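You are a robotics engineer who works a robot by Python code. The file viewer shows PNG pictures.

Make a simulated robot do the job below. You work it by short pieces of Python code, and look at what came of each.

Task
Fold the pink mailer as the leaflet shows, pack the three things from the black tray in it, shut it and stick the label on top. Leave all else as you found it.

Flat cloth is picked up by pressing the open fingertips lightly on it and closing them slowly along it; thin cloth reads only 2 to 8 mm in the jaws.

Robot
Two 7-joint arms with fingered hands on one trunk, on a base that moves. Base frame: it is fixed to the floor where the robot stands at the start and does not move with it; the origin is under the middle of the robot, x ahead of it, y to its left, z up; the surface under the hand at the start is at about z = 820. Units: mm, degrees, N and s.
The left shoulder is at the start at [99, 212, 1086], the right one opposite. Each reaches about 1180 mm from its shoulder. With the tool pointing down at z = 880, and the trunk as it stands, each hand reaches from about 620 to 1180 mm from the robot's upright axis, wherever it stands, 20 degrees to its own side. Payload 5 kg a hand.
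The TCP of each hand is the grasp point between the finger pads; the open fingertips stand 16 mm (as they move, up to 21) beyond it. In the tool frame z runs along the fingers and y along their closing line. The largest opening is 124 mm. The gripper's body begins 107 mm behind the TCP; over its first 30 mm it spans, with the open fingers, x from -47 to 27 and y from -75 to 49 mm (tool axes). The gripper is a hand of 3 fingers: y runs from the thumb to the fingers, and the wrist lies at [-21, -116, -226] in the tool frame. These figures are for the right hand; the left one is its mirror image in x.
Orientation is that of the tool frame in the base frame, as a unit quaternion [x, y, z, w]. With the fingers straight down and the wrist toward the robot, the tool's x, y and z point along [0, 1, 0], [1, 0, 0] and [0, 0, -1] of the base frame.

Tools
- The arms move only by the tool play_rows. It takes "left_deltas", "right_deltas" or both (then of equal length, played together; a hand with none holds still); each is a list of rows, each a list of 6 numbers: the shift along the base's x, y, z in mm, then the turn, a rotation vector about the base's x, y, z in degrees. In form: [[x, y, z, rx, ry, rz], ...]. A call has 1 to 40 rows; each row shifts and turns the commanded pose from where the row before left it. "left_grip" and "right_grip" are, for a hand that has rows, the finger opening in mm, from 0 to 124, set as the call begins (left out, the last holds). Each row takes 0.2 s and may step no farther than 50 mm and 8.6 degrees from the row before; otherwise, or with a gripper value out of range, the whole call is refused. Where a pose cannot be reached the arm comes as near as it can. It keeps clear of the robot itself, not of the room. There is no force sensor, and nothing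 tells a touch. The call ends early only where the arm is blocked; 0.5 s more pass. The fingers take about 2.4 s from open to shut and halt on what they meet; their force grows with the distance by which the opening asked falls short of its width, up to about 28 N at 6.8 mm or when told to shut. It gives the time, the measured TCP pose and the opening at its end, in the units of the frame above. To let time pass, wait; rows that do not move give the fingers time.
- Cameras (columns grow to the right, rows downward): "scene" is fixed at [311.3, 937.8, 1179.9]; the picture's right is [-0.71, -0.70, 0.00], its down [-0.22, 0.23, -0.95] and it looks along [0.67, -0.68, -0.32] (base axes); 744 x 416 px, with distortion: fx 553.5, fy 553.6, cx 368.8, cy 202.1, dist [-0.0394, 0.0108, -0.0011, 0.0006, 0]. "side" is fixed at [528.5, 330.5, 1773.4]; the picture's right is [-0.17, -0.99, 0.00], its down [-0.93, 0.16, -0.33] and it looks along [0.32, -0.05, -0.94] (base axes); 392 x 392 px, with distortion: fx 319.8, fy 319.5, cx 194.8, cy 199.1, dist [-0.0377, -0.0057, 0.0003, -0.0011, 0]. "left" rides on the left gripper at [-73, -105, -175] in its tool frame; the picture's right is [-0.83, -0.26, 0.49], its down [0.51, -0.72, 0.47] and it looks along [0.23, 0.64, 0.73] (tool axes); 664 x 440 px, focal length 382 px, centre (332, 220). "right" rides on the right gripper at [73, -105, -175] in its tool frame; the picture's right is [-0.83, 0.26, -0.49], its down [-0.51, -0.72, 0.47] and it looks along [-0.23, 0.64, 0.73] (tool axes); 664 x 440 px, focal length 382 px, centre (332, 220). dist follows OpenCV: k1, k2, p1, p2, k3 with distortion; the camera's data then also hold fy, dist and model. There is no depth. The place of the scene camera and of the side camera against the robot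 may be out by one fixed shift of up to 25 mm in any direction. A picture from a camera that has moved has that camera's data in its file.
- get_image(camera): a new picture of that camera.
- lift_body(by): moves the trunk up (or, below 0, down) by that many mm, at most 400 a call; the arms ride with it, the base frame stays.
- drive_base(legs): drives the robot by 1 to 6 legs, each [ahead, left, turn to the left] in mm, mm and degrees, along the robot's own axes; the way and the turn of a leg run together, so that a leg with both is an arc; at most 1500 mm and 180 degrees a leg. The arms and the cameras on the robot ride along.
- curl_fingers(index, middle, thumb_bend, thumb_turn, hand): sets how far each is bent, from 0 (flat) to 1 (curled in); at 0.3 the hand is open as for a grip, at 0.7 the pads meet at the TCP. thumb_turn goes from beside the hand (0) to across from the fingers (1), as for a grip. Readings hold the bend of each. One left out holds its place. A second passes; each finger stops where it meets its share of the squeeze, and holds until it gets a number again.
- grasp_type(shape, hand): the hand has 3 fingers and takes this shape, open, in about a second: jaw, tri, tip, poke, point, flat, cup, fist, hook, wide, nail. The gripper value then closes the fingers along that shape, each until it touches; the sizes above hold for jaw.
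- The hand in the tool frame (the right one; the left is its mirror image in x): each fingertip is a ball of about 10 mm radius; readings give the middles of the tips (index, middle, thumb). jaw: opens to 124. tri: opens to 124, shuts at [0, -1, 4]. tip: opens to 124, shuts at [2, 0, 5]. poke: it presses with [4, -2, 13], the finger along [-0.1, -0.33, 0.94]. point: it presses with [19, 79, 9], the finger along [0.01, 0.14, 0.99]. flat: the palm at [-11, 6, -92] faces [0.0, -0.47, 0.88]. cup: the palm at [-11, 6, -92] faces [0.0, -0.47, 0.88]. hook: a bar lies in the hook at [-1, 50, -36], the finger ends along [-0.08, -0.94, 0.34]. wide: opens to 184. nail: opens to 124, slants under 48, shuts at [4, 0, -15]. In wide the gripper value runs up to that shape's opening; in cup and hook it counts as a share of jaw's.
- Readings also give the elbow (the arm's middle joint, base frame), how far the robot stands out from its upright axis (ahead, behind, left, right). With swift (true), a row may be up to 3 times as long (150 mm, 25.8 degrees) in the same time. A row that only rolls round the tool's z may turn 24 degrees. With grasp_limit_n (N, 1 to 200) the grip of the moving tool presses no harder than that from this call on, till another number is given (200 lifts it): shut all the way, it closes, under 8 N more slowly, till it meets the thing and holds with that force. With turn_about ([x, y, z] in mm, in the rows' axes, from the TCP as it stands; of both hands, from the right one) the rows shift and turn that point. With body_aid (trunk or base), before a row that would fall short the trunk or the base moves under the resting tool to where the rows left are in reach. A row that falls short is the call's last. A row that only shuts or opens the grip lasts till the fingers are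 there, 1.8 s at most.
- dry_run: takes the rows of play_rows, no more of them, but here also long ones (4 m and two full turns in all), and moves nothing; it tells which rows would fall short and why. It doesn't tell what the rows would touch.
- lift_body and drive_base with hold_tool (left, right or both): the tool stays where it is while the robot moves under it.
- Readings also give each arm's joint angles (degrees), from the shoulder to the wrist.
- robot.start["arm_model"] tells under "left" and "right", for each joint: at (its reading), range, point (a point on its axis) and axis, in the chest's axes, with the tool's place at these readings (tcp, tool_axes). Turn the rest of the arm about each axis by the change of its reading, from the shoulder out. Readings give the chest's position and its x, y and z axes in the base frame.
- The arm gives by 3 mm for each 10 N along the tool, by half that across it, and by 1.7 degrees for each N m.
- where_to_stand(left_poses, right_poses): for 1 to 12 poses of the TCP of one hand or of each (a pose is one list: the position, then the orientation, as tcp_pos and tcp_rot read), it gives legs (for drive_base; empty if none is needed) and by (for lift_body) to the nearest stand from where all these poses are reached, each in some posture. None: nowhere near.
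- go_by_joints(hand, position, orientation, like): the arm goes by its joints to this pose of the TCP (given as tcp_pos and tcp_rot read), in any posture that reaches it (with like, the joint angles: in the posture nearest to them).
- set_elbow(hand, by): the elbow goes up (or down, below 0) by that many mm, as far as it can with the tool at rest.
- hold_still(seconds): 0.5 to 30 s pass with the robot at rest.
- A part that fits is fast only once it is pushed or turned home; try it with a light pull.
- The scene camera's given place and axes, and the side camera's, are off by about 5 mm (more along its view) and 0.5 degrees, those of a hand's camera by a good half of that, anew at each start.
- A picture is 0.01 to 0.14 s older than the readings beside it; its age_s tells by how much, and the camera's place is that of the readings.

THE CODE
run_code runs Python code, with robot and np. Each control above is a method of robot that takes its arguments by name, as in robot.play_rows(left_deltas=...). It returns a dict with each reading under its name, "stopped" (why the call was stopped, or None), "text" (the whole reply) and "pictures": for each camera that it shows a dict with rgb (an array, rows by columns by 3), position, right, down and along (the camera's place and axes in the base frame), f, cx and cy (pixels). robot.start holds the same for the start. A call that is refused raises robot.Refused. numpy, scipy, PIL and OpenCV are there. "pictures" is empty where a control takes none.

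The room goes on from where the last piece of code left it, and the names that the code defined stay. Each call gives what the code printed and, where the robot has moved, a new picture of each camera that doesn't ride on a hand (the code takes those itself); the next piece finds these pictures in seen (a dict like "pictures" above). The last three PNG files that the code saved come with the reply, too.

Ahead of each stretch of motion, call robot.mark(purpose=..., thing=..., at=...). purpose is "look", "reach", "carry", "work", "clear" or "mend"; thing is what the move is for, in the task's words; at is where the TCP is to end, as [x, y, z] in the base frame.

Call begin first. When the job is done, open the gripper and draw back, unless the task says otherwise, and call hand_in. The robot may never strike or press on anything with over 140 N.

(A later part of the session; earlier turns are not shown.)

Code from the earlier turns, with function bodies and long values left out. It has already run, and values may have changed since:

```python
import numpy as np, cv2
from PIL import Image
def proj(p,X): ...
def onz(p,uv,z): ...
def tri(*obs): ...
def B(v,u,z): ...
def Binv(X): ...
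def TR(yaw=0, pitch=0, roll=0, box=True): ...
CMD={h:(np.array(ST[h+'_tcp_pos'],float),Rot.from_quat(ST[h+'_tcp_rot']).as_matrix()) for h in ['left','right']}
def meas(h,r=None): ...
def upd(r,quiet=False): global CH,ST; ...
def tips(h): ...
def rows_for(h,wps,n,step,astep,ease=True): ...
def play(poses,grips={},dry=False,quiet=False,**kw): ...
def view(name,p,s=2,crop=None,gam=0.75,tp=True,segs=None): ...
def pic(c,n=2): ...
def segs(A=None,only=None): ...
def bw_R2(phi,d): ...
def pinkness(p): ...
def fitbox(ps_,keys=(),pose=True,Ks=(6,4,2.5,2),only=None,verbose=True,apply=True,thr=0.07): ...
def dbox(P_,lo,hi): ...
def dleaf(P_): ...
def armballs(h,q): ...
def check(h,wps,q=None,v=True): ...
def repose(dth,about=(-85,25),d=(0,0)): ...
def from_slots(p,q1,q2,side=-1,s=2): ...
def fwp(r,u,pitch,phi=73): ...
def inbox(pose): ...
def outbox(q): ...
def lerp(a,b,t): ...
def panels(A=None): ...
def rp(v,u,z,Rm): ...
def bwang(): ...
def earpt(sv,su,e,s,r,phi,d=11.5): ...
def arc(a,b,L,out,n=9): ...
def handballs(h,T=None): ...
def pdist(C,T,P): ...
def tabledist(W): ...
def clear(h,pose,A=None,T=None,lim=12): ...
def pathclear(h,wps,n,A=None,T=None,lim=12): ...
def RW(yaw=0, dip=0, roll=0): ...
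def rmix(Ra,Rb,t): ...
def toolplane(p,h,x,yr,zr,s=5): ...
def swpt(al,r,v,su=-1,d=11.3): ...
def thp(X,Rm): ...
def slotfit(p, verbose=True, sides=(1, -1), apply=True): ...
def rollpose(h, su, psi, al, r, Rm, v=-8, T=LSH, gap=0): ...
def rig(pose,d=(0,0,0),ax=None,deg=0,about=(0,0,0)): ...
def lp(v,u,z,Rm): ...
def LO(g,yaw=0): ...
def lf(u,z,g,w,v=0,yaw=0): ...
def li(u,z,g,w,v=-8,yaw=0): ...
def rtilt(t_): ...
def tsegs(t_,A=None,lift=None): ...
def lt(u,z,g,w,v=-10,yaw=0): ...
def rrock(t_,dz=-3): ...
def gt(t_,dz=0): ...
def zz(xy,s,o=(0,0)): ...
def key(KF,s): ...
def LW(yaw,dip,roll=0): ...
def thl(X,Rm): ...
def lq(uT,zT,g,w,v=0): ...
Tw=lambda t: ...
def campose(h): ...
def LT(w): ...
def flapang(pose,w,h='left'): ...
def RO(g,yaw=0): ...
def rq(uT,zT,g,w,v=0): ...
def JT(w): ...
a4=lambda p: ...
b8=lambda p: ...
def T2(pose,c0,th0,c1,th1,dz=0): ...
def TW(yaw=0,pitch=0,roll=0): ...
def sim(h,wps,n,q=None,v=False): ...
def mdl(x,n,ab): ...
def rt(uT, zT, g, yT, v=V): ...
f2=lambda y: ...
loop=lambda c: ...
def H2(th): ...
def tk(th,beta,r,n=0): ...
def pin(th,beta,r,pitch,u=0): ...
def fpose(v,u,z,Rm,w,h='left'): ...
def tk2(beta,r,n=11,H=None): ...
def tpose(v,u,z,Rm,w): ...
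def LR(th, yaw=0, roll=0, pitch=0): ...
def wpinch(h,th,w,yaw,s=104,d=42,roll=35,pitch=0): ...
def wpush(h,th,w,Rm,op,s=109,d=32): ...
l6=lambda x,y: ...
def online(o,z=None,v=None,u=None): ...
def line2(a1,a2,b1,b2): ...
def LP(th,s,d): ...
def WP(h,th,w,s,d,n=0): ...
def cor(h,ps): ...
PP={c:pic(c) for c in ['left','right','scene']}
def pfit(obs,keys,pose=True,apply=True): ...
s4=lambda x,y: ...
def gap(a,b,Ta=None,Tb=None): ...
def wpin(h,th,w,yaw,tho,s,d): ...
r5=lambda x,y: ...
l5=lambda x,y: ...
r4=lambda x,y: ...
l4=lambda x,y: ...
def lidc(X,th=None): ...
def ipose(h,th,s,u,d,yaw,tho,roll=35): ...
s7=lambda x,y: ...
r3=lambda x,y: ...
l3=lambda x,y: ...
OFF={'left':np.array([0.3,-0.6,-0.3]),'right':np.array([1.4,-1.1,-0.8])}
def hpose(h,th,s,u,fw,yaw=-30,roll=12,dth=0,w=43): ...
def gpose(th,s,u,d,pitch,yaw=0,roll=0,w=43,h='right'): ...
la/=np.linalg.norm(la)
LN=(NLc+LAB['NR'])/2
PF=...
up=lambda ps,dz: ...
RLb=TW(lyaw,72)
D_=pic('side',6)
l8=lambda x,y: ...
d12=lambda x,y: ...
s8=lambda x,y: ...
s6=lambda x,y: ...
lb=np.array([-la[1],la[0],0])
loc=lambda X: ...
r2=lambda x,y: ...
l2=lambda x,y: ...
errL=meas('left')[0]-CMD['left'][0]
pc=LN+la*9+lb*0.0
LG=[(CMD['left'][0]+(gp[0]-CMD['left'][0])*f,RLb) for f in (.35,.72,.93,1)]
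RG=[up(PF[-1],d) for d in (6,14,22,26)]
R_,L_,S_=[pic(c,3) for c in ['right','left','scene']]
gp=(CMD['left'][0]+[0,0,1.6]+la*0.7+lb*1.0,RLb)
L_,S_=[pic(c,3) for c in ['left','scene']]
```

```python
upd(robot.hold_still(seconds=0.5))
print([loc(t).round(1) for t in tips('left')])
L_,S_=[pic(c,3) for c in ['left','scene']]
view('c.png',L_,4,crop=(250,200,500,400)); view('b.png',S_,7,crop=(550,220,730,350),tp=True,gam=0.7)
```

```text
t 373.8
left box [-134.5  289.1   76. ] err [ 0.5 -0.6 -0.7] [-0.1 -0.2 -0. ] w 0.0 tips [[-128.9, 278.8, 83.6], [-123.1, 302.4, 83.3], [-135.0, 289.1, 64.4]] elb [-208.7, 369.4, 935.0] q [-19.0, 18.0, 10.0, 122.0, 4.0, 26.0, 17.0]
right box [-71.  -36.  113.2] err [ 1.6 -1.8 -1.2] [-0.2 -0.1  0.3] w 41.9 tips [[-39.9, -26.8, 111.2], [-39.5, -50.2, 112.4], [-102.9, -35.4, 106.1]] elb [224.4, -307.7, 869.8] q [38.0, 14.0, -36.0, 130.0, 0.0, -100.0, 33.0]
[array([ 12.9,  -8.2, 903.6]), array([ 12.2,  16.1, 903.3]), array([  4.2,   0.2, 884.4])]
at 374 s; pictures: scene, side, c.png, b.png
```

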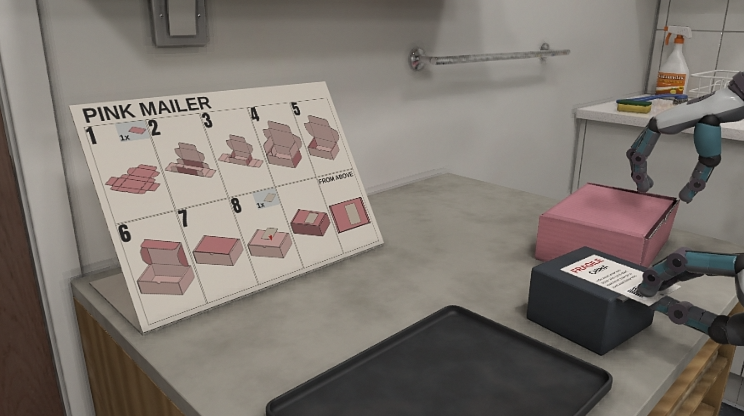

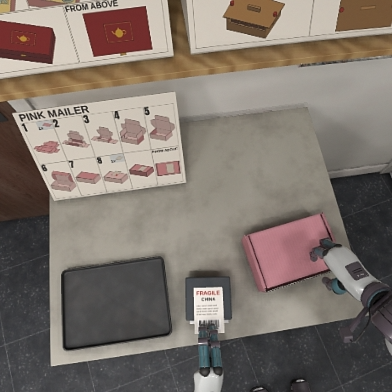

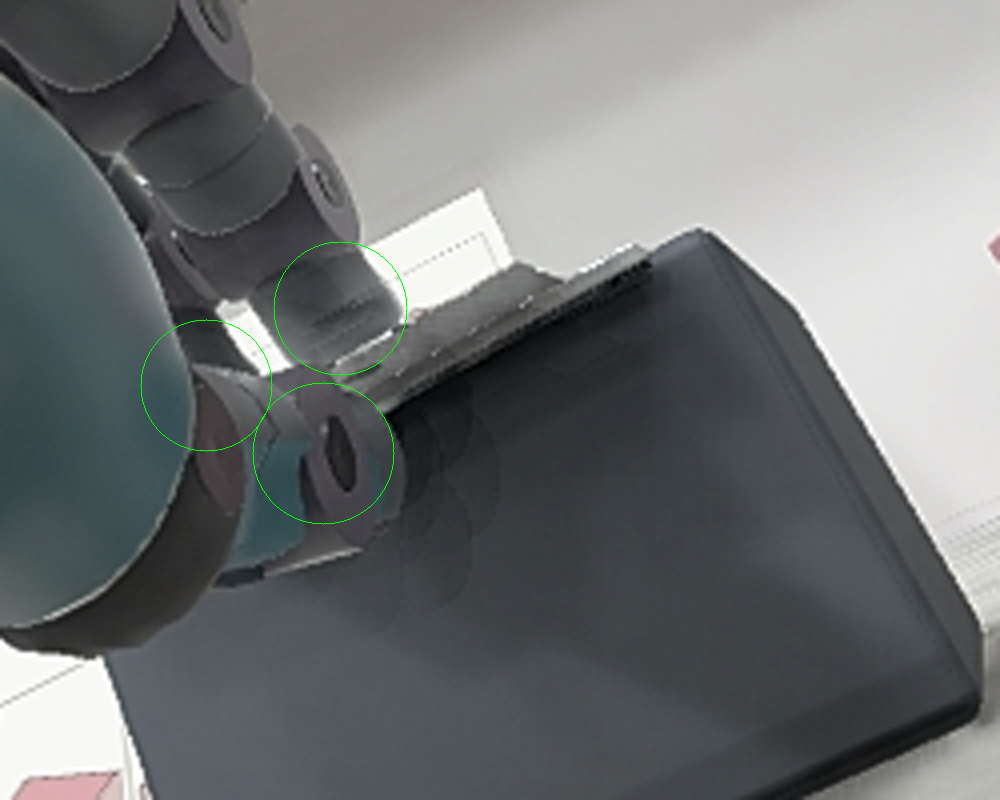

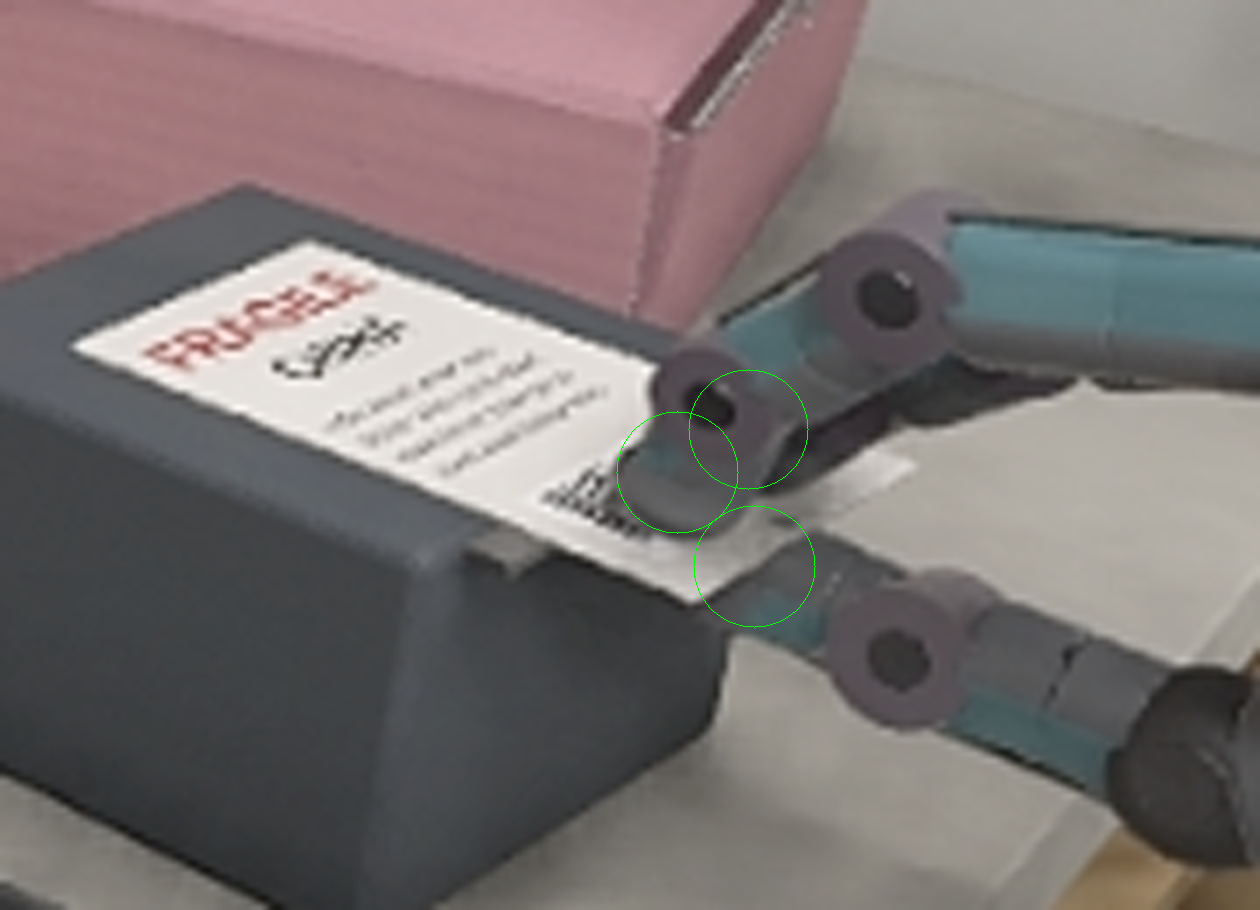

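```python
c0=CMD['left']
LH=[(c0[0]+[0,0,dz]-la*db,c0[1]) for dz,db in [(4,0.3),(11,1),(21,2.5),(34,5),(48,8),(58,10)]]
robot.mark(purpose='carry',thing='label',at=LH[-1][0].tolist())
play({'left':LH})
print([loc(t).round(1) for t in tips('left')])
L_,S_,D_=[pic(c,3) for c in ['left','scene','side']]
view('c.png',L_,4,crop=(250,200,500,400)); view('b.png',S_,7,crop=(550,190,730,340),tp=True,gam=0.7); view('a.png',D_,12,crop=(175,265,245,365),tp=True,gam=0.7)
```

```text
t 375.4
left box [-144.5  291.4  134. ] err [ 0.1 -1.  -0.7] [-0.1  0.1  0.1] w 0.0 tips [[-140.5, 282.3, 140.5], [-133.7, 304.3, 139.3], [-144.4, 290.7, 126.1]] elb [-225.7, 379.1, 951.9] q [-22.0, 19.0, 14.0, 130.0, 6.0, 21.0, 19.0]
right box [-71.  -35.8 113.1] err [ 1.7 -1.6 -1.3] [-0.2 -0.1  0.3] w 41.9 tips [[-39.9, -26.6, 111.1], [-39.5, -50.0, 112.3], [-102.9, -35.2, 106.0]] elb [224.4, -307.7, 869.8] q [38.0, 14.0, -36.0, 130.0, 0.0, -100.0, 33.0]
[array([  0.8,  -7.9, 960.5]), array([  1.5,  15.1, 959.3]), array([ -5.2,  -0.8, 946.1])]
at 375 s; pictures: scene, side, c.png, b.png, a.png
```

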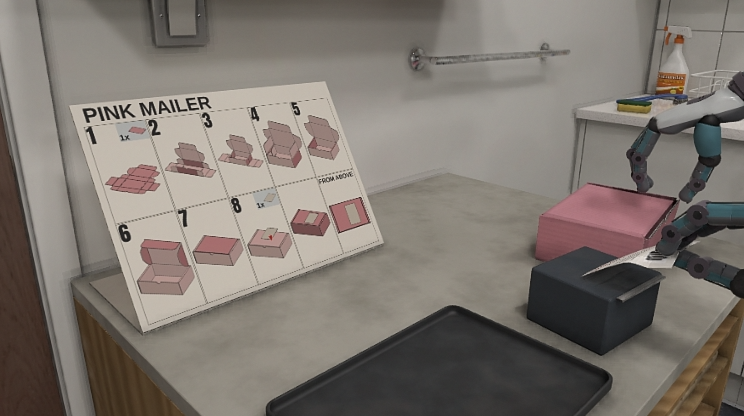

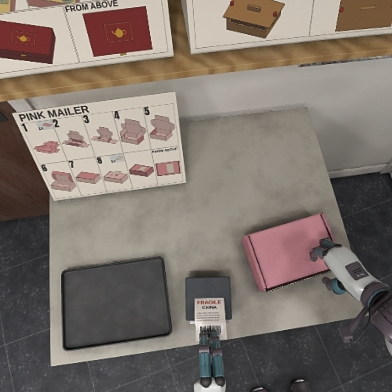

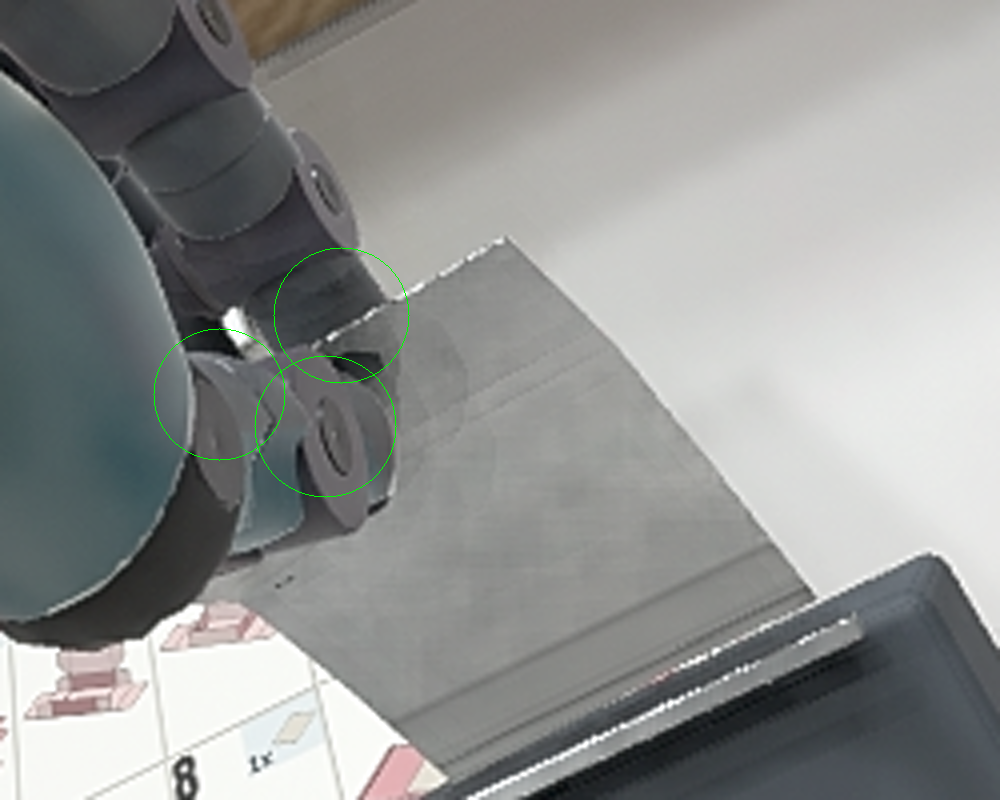

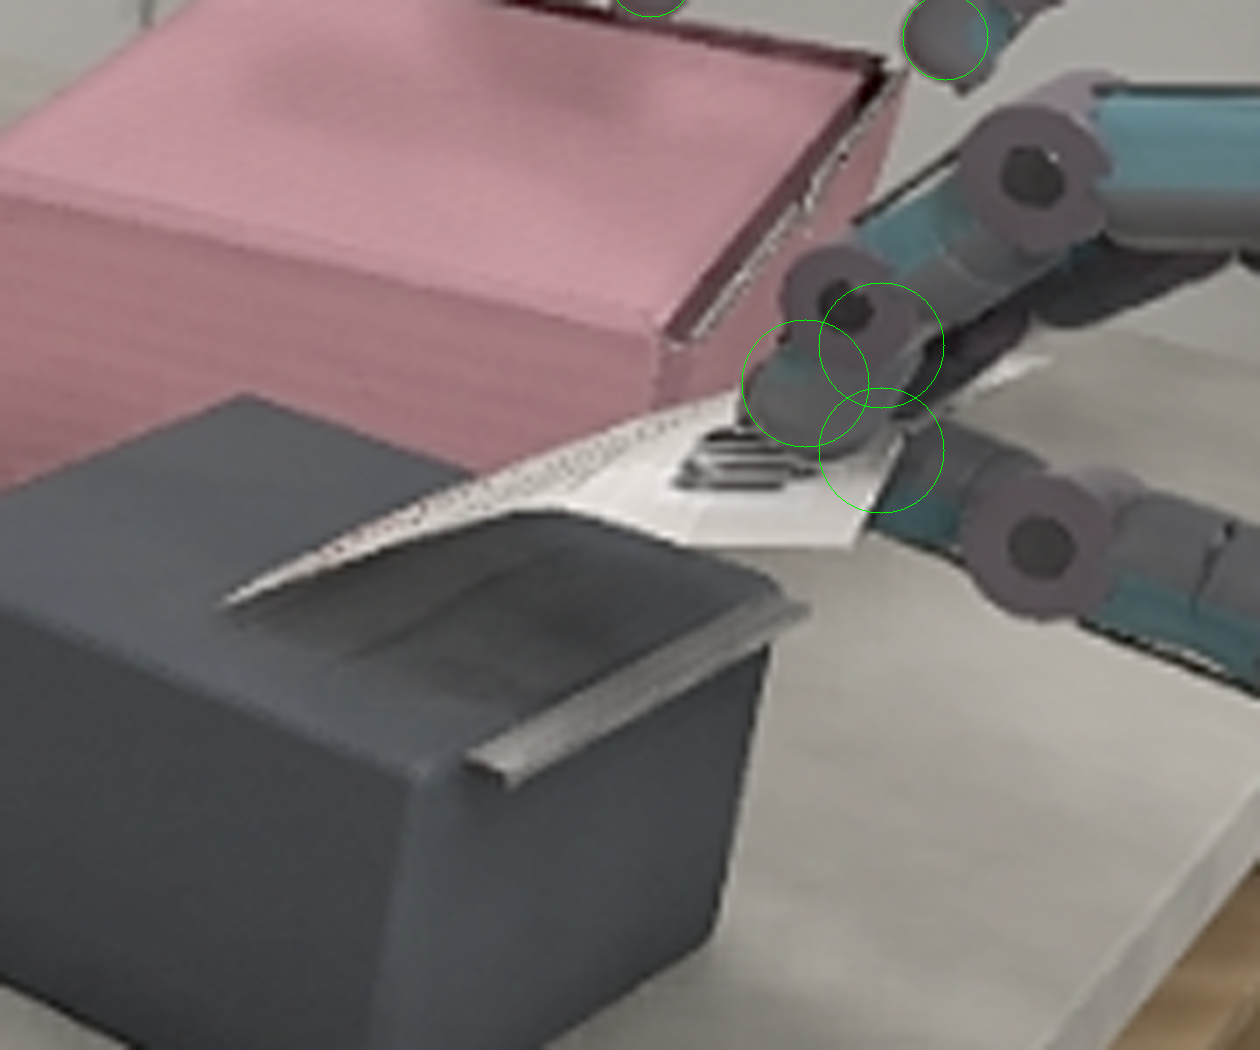

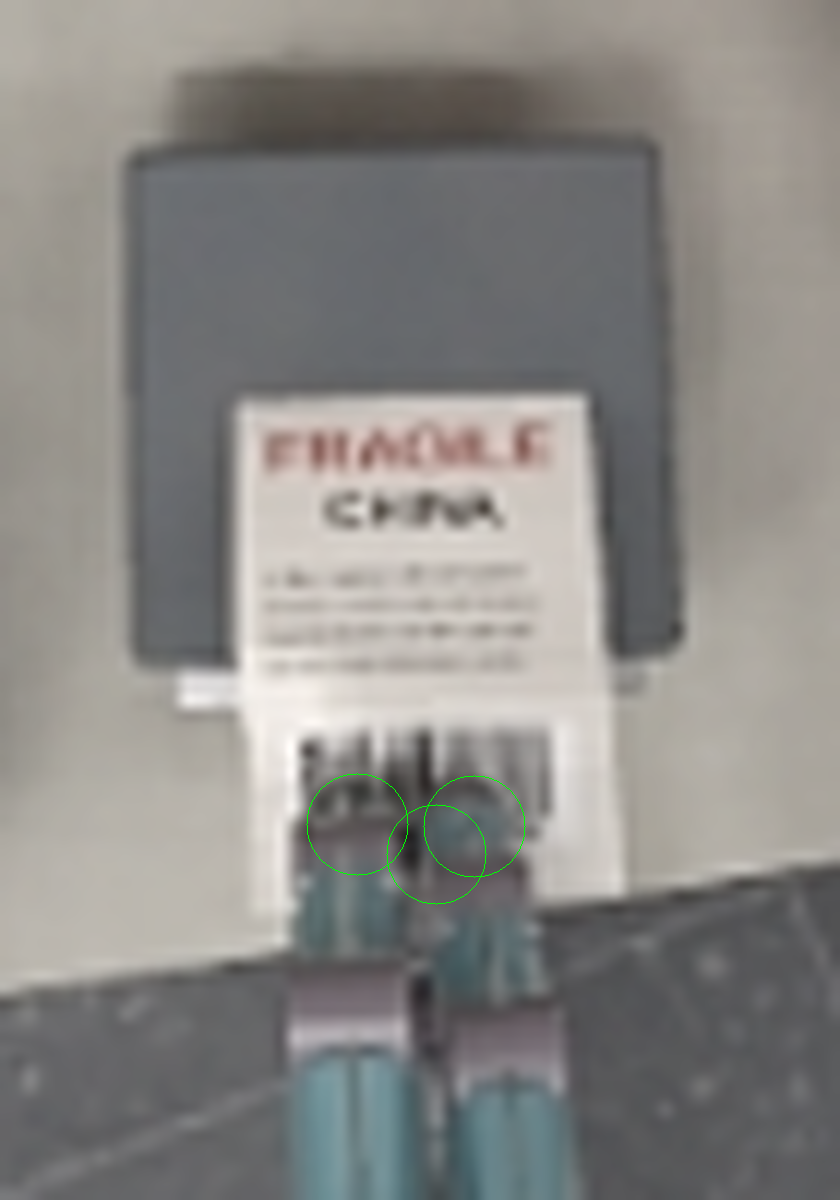

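```python
s7=lambda x,y:(S_,zz((x,y),7,(550,190))); d12=lambda x,y:(D_,zz((x,y),12,(175,265))); l4=lambda x,y:(L_,zz((x,y),4,(250,200)))
LS={}
for nm,obs in [('FL',[s7(218,608),d12(236,400)]),('NL',[s7(853,547),d12(252,917)]),('NR',[l4(507,237),d12(625,897)])]:
    X,e=tri(*obs); LS[nm]=X; print(nm,loc(X).round(1),np.round(e,1))
print('FR',loc(onz(D_,d12(587,392)[1],LS['FL'][2])).round(1))
cands=[]
def walk(n,o,d=0):
    if isinstance(o,dict):
        if 'rgb' in o and 'along' in o: cands.append((n,o))
        elif d<2:
            for k,v in o.items(): walk(n+'['+repr(k)+']',v,d+1)
    elif isinstance(o,(list,tuple)) and d<2 and len(o)<30:
        for k,v in enumerate(o): walk(n+'[%d]'%k,v,d+1)
for n,o in list(globals().items()):
    if n not in ('cands',): walk(n,o)
walk('start',robot.start)
FA=np.array([925,340,868.]); out=[]
for n,p in cands:
    try:
        uv=proj(p,FA); dist=(FA-p['position'])@p['along']; H_,W_=p['rgb'].shape[:2]; uv=np.ravel(uv)
        if dist>0 and 20<uv[0]<W_-20 and 20<uv[1]<H_-20: out.append((round(p['f']/dist,2),n,uv.round().tolist()))
    except Exception as e: pass
for o in sorted(out,reverse=True)[:14]: print(o)
```

```text
FL [ 83.7  37.1 895.3] [1.  0.4]
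NL [-17.4  35.7 944.2] [1.2 0.5]
NR [-13.4 -37.7 954.6] [0.3 0.1]
FR [ 84.8 -39.5 895.3]
(np.float64(0.77), "start['pictures']['left']", [330.0, 127.0])
(np.float64(0.76), 'p0l', [327.0, 127.0])
(np.float64(0.71), "PP['right']", [66.0, 200.0])
(np.float64(0.7), 'R0_', [65.0, 200.0])
(np.float64(0.69), 'o[0]', [355.0, 188.0])
(np.float64(0.67), "PP['left']", [160.0, 304.0])
(np.float64(0.66), 'L0_', [217.0, 362.0])
(np.float64(0.65), 'Rr', [41.0, 150.0])
(np.float64(0.62), 'obs[0][0]', [411.0, 385.0])
(np.float64(0.62), 'R_p', [502.0, 190.0])
(np.float64(0.62), 'L_', [411.0, 385.0])
(np.float64(0.61), "start['pictures']['scene']", [359.0, 217.0])
(np.float64(0.61), "seen['scene']", [359.0, 217.0])
(np.float64(0.6), 'sc1', [365.0, 223.0])
at 375 s; pictures: none, as the robot has not moved
```

```python
def crop(p,c,w,h,s):
    x,y=int(c[0]),int(c[1]); im=p['rgb'][max(0,y-h):y+h,max(0,x-w):x+w]; return cv2.resize(np.ascontiguousarray(im).astype(np.uint8),None,fx=s,fy=s,interpolation=cv2.INTER_CUBIC)
Image.fromarray(crop(robot.start['pictures']['left'],(290,127),90,45,7)).save('a.png')
Image.fromarray(crop(PP['right'],(50,185),50,45,12)).save('b.png')
Image.fromarray(crop(pic('scene',8),(305,228),75,42,8)).save('c.png')
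```

```text
at 375 s; pictures: a.png, b.png, c.png
```

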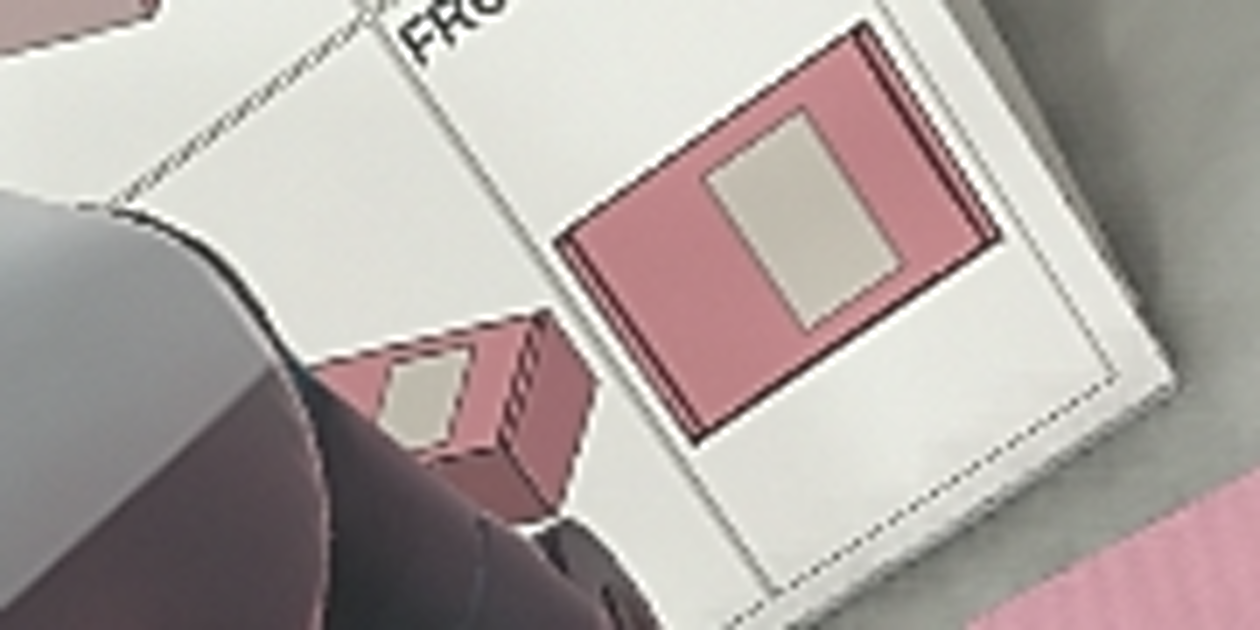

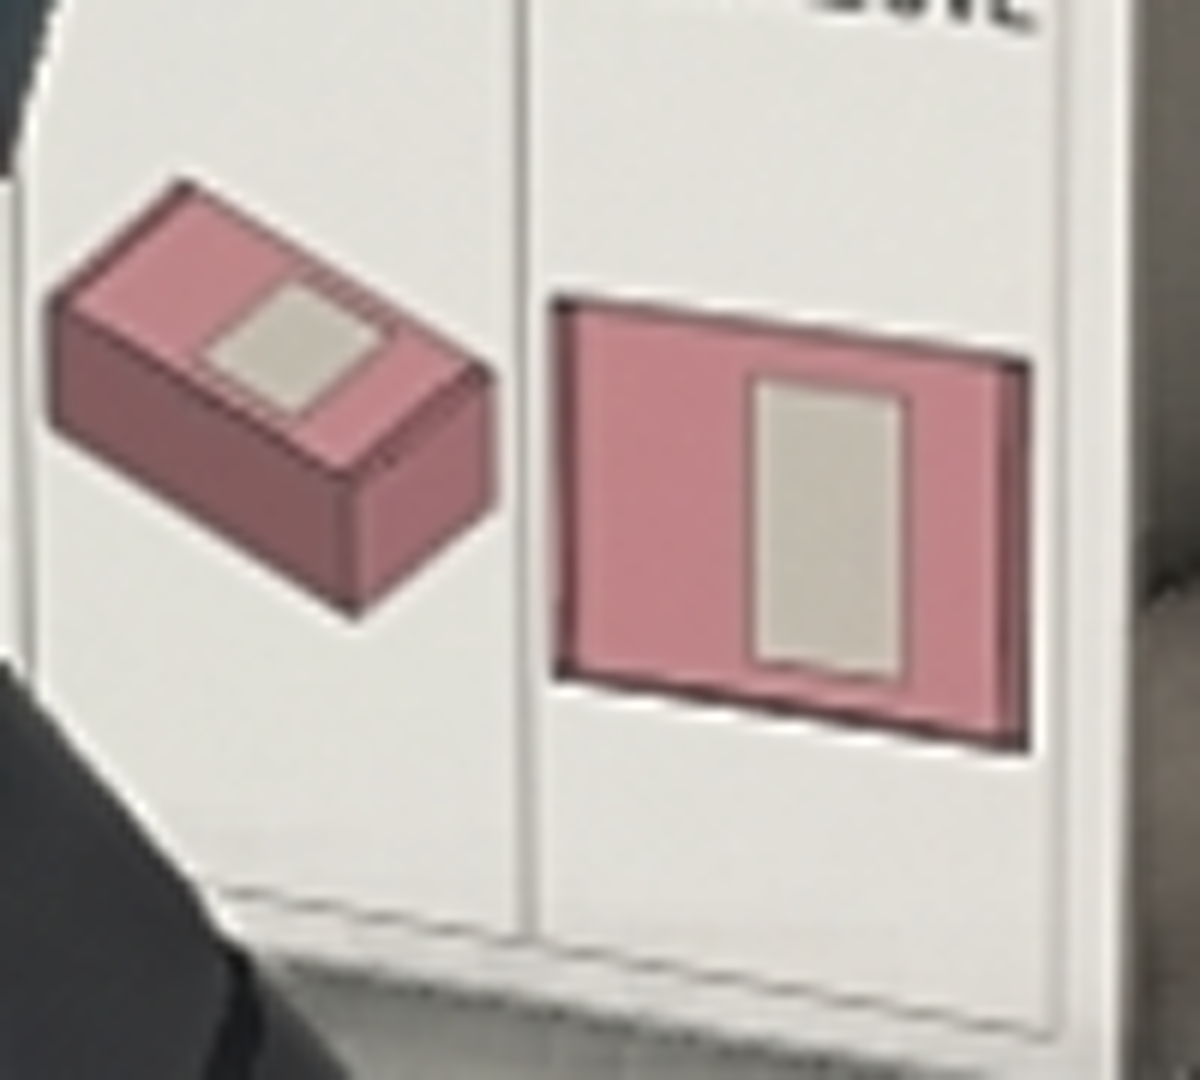

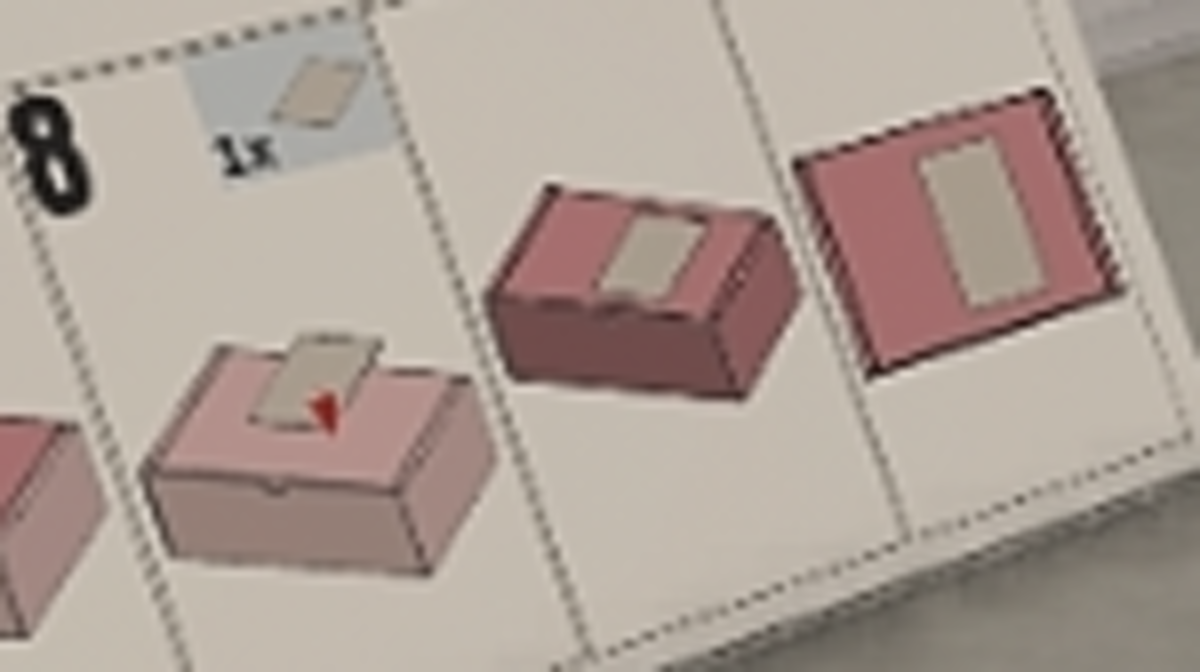

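```python
Hm=cv2.getPerspectiveTransform(np.float32([(555,240),(864,20),(1002,240),(695,447)]),np.float32([(79,120),(79,-120),(-79,-120),(-79,120)]))
print(cv2.perspectiveTransform(np.float32([[(704,177),(803,105),(904,267),(808,334)]]),Hm).round(1))
UL=-20
def lpin(v,z,pit,u=UL,yaw=0): Rm=TR(yaw,pit); return (B(v,u,z)-Rm@[0,-0.5,4.5]-np.array([0.3,-0.8,-0.8]),Rm)
def rpress(v,z,u=UL,yaw=62,pit=4,roll=0): Rm=TR(yaw,pit,roll); return (B(v,u,z)-Rm@[-2.5,3,4.7]-OFF['right'],Rm)
c0=CMD['left']
lw=[(c0[0]+[8,-12,24],TW(-7,72)),(np.array([535,170,986.]),TW(-1,72)),lpin(-31,160,72)]
LI=rows_for('left',lw,11,40,7.5)
rw=[(B(-45,-85,135),TR(22,4)),rpress(30,130,u=-110)]
RI=rows_for('right',rw,9,40,7.5); RI+=[RI[-1]]*2
print([gap(a,b,JT(0),JT(20))[2] for a,b in zip(LI,RI)])
print(sim('left',lw,11),sim('right',rw,9))
qL=check('left',LI[2::4]+[lpin(-36,125,60),lpin(-41,102,50)]); qR=check('right',[RI[4],RI[-1],rpress(36,86),rpress(-38,86)])
for z,p in [(102,50),(102,55),(100,45),(108,55)]: print(z,p,clear('left',lpin(-41,z,p),None,JT(0),12),gap(lpin(-41,z,p),rpress(34,86),JT(0),JT(0)))
play({'left':LI,'right':RI},dry=True)
```

```text
[[[ 57.6  17. ]
  [ 58.6 -60.2]
  [-58.7 -58.7]
  [-59.6  16.4]]]
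[239, 244, 248, 235, 205, 176, 148, 121, 92, 66, 53]
(array([ -3., -23., -13., 121.,   4.,   9., -32.]), array([-86.,  17., 890.]), 17) (array([ 54.,  25., -26., 106.,  62., -87., -27.]), array([ 320., -401.,  957.]), 10)
[-117.  221.  162.] [-15.  10.   7. 135.   1.  10.  12.] err 0.0 elb [-192.  300.  903.] {}
[-72.  90. 165.] [ -7.  -9.  -6. 131. -11.   5.  -0.] err 0.0 elb [-130.  135.  869.] {}
[-35. -19. 163.] [ -3. -23. -13. 121.   4.   9. -32.] err 0.0 elb [-86.  17. 890.] {}
[-40. -19. 128.] [ -3. -23. -15. 124. -67.  -8.  38.] err 0.1 elb [-91.  16. 892.] {}
[-44. -19. 106.] [  0. -15. -20. 126. -53. -26.  29.] err 0.0 elb [-74.  73. 865.] {}
[-20. -93. 135.] [ 45.  23. -24. 121.  39. -88.  -0.] err 0.0 elb [ 266. -383.  913.] {}
[  25. -109.  135.] [ 52.  22. -23. 106.  60. -89. -29.] err 0.0 elb [ 317. -381.  944.] {}
[ 31. -19.  91.] [ 51.  16. -29. 103.  52. -85. -26.] err 0.0 elb [ 318. -326.  924.] {}
[-43. -19.  91.] [ 45.  19. -29. 115.  51. -87. -22.] err 0.0 elb [ 271. -350.  903.] {}
102 50 {'f': ('th6', 12), 'lid': ('th8', 8), 'tuck': ('th6', 11)} ('ix8', 'th6', 30)
102 55 {'f': ('th6', 9), 'lid': ('th7', 7), 'tuck': ('th6', 8)} ('ix8', 'th6', 31)
100 45 {'lid': ('th8', 7), 'tuck': ('th7', 12)} ('ix7', 'th5', 29)
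108 55 {} ('ix8', 'th5', 29)
every row is in reach
left fingertips at the last pose, as now bent (base frame): [[613.0, 11.0, 988.0], [611.0, 34.0, 987.0], [607.0, 17.0, 973.0]]
right fingertips at the last pose, as now bent (base frame): [[680.0, -33.0, 952.0], [703.0, -42.0, 953.0], [666.0, -95.0, 949.0]]
at 375 s; pictures: scene, side
```

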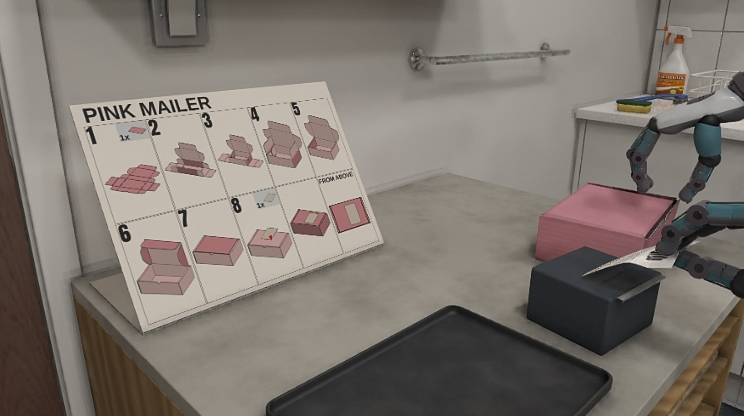

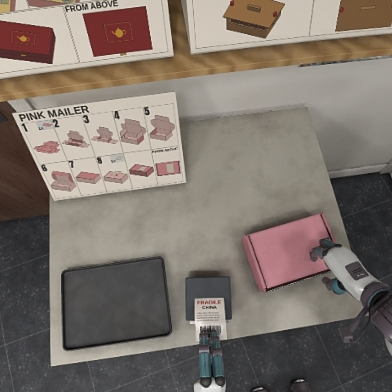

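```python
UL=-21
lw=[(c0[0]+[6,-10,28],TW(-7,72)),(np.array([535,170,990.]),TW(-1,71)),lpin(-31,163,70,u=UL)]
LI=rows_for('left',lw,12,40,7.5)
rw=[(B(-45,-88,135),TR(22,4)),rpress(30,128,u=-118)]
RI=rows_for('right',rw,9,40,7.5); RI+=[RI[-1]]*3
robot.mark(purpose='carry',thing='label',at=LI[-1][0].tolist())
play({'left':LI,'right':RI},{'right':0})
R_,L_,S_,D_=[pic(c,3) for c in ['right','left','scene','side']]
tg=[B(v,u,76) for v,u in [(57,17),(57,-59),(-57,-59),(-57,17)]]; tgs=[(tg[i],tg[(i+1)%4]) for i in range(4)]
view('a.png',R_,2,segs=tgs); view('c.png',L_,2,segs=tgs); view('b.png',S_,7,crop=(530,105,710,265),tp=True,gam=0.7,segs=tgs)
```

```text
t 380.5
left box [-34.7 -20.8 163.3] err [ 0.5 -0.6 -2.5] [-0.  -0.1  0.2] w 0.0 tips [[-27.5, -29.8, 168.3], [-28.9, -4.9, 167.8], [-34.6, -21.0, 154.0]] elb [37.5, 292.5, 837.7] q [15.0, 13.0, -39.0, 122.0, 92.0, 46.0, -101.0]
right box [  27.6 -118.2  132.7] err [ 2.7 -1.2 -0.2] [-0.1 -0.2 -0.1] w 0.0 tips [[22.8, -109.8, 128.5], [41.1, -122.9, 130.8], [24.9, -124.2, 130.0]] elb [318.3, -417.9, 966.4] q [54.0, 27.0, -27.0, 106.0, 64.0, -85.0, -27.0]
at 381 s; pictures: scene, side, a.png, c.png, b.png
```

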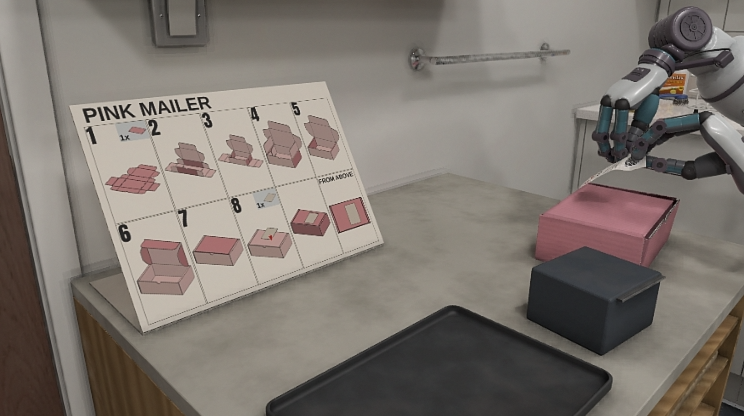

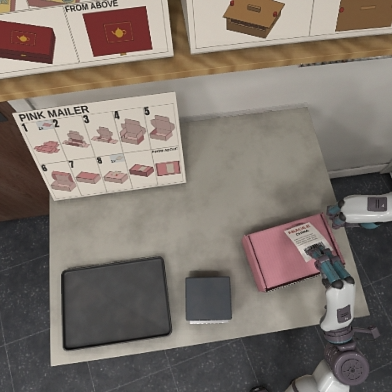

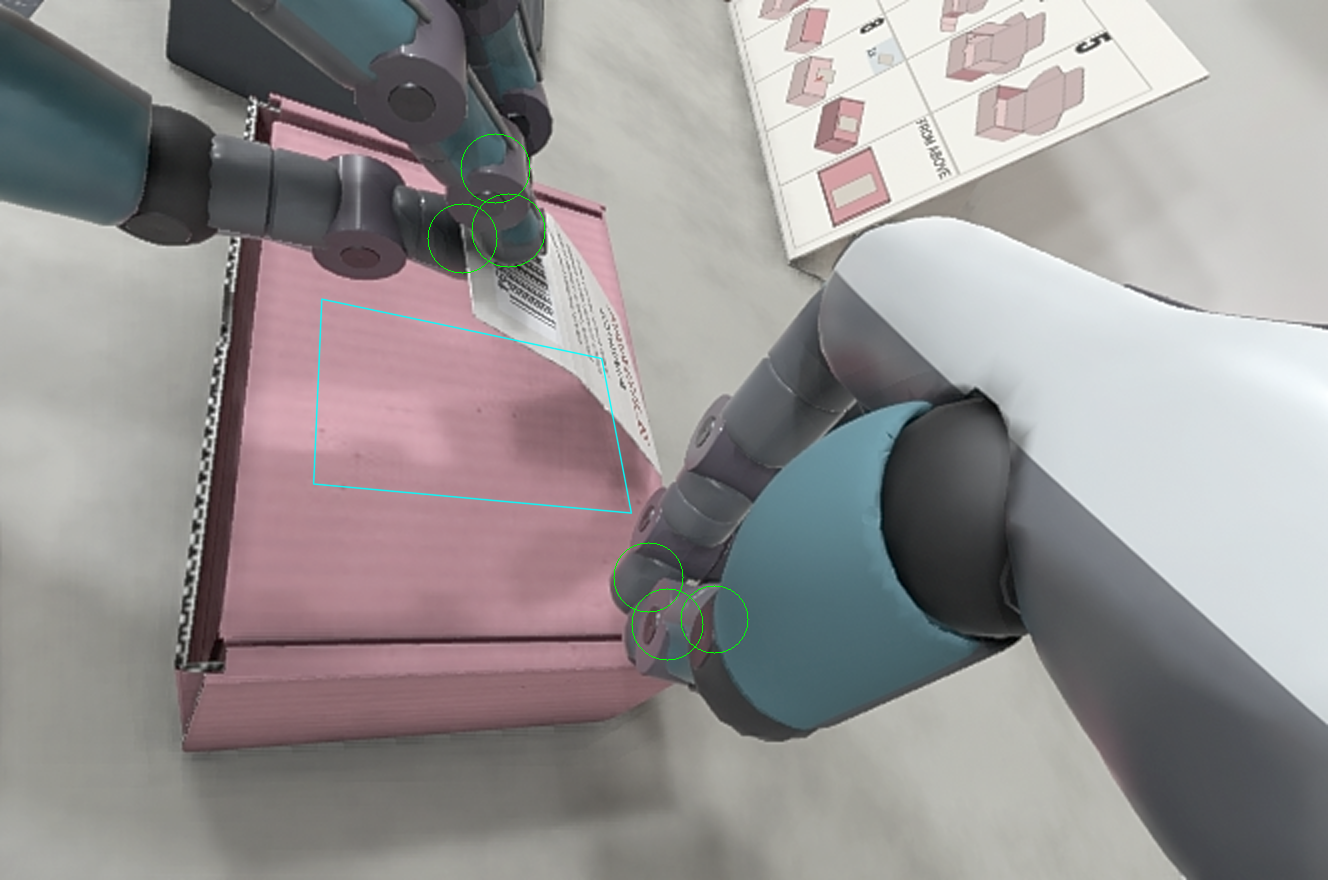

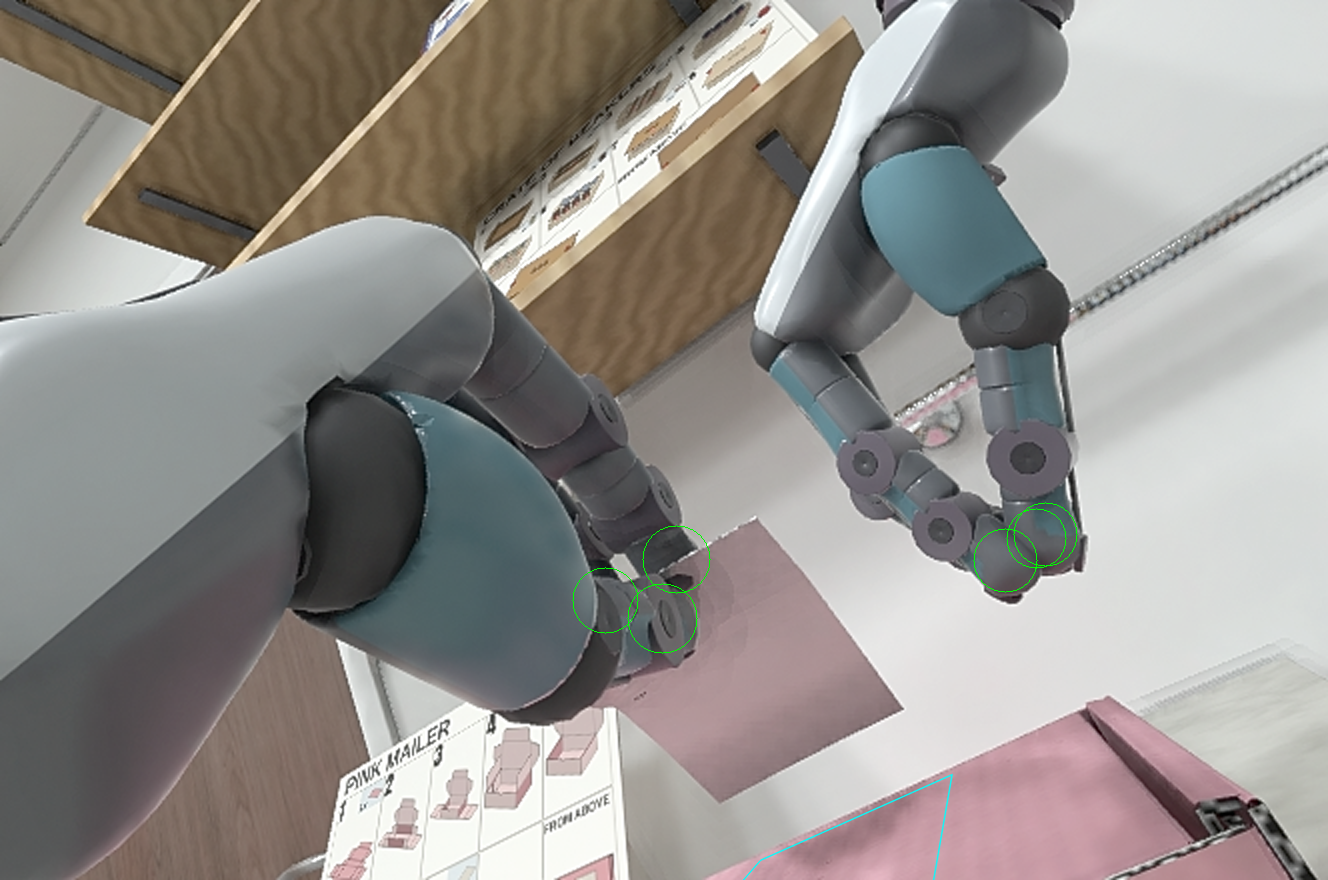

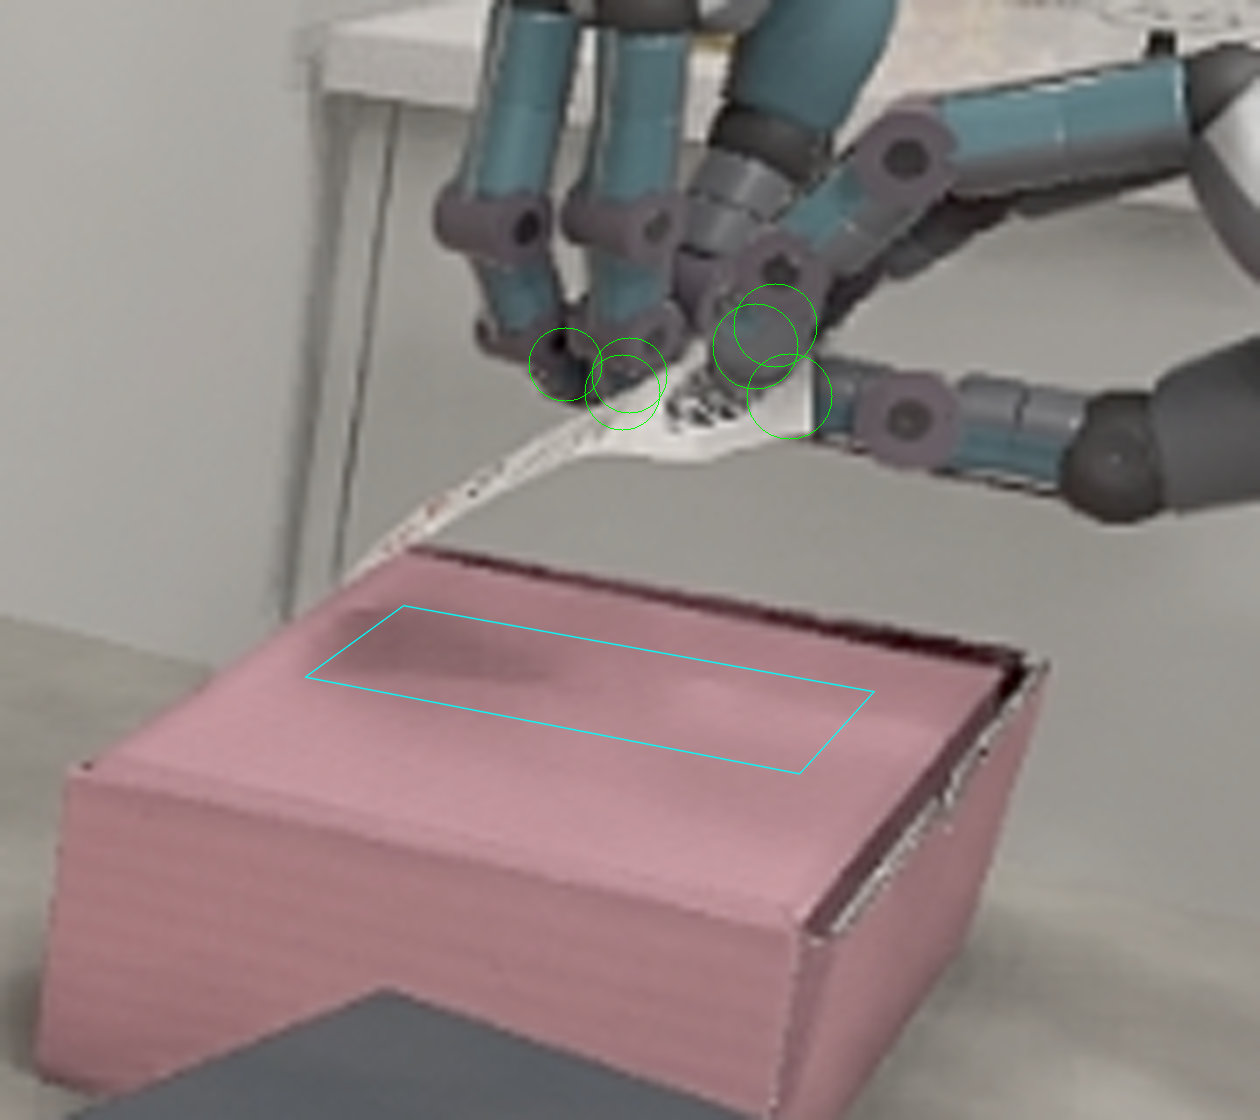

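```python
r2=lambda x,y:(R_,zz((x,y),2)); l2=lambda x,y:(L_,zz((x,y),2)); s7=lambda x,y:(S_,zz((x,y),7,(530,105)))
for nm,obs in [('FR',[l2(903,709),r2(661,478)]),('FL',[l2(721,802),s7(338,587)]),('NR',[l2(756,518),r2(473,316)]),('strip back R',[l2(1107,697),s7(410,548)]),('RFt',[l2(1262,800),r2(188,670)])]:
    X,e=tri(*obs); print(nm,Binv(X).round(1),np.round(e,1))
print('lid corners',[online(o,z=75) for o in [r2(220,640),r2(274,124)]],[online(o,z=77.5) for o in [r2(604,218),r2(606,207),r2(622,338)]],'bottom R',[online(o,z=0.5) for o in [r2(185,751),r2(605,721)]])
view('a.png',D_,9,crop=(235,200,355,305),tp=False,gam=0.8,segs=tgs+segs(only=['lid']))
play({'left':rows_for('left',[lpin(-33,142,69,u=UL),lpin(-39,120,60,u=UL),lpin(-42,103,52,u=UL)],5,40,7.5)},dry=True)
```

```text
FR [ 56.7 -56.1 100.3] [1.6 1.4]
FL [51.  19.3 99.9] [1.  0.4]
NR [-37.8 -58.8 164.5] [1. 1.]
strip back R [  73.1 -116.3   75.6] [0.2 0.1]
RFt [ -84.2 -116.7   76.5] [2.3 1.3]
lid corners [array([ -77.6, -107.9,   75. ]), array([-77.3, 105.6,  75. ])] [array([ 73.8, 110.4,  77.5]), array([ 76.7, 119.8,  77.5]), array([69.2, 30.3, 77.5])] bottom R [array([ -78.7, -118. ,    0.5]), array([  75. , -118.7,    0.5])]
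every row is in reach
left fingertips at the last pose, as now bent (base frame): [[606.0, 8.0, 929.0], [601.0, 33.0, 928.0], [593.0, 15.0, 917.0]]
at 381 s; pictures: scene, side, a.png
```

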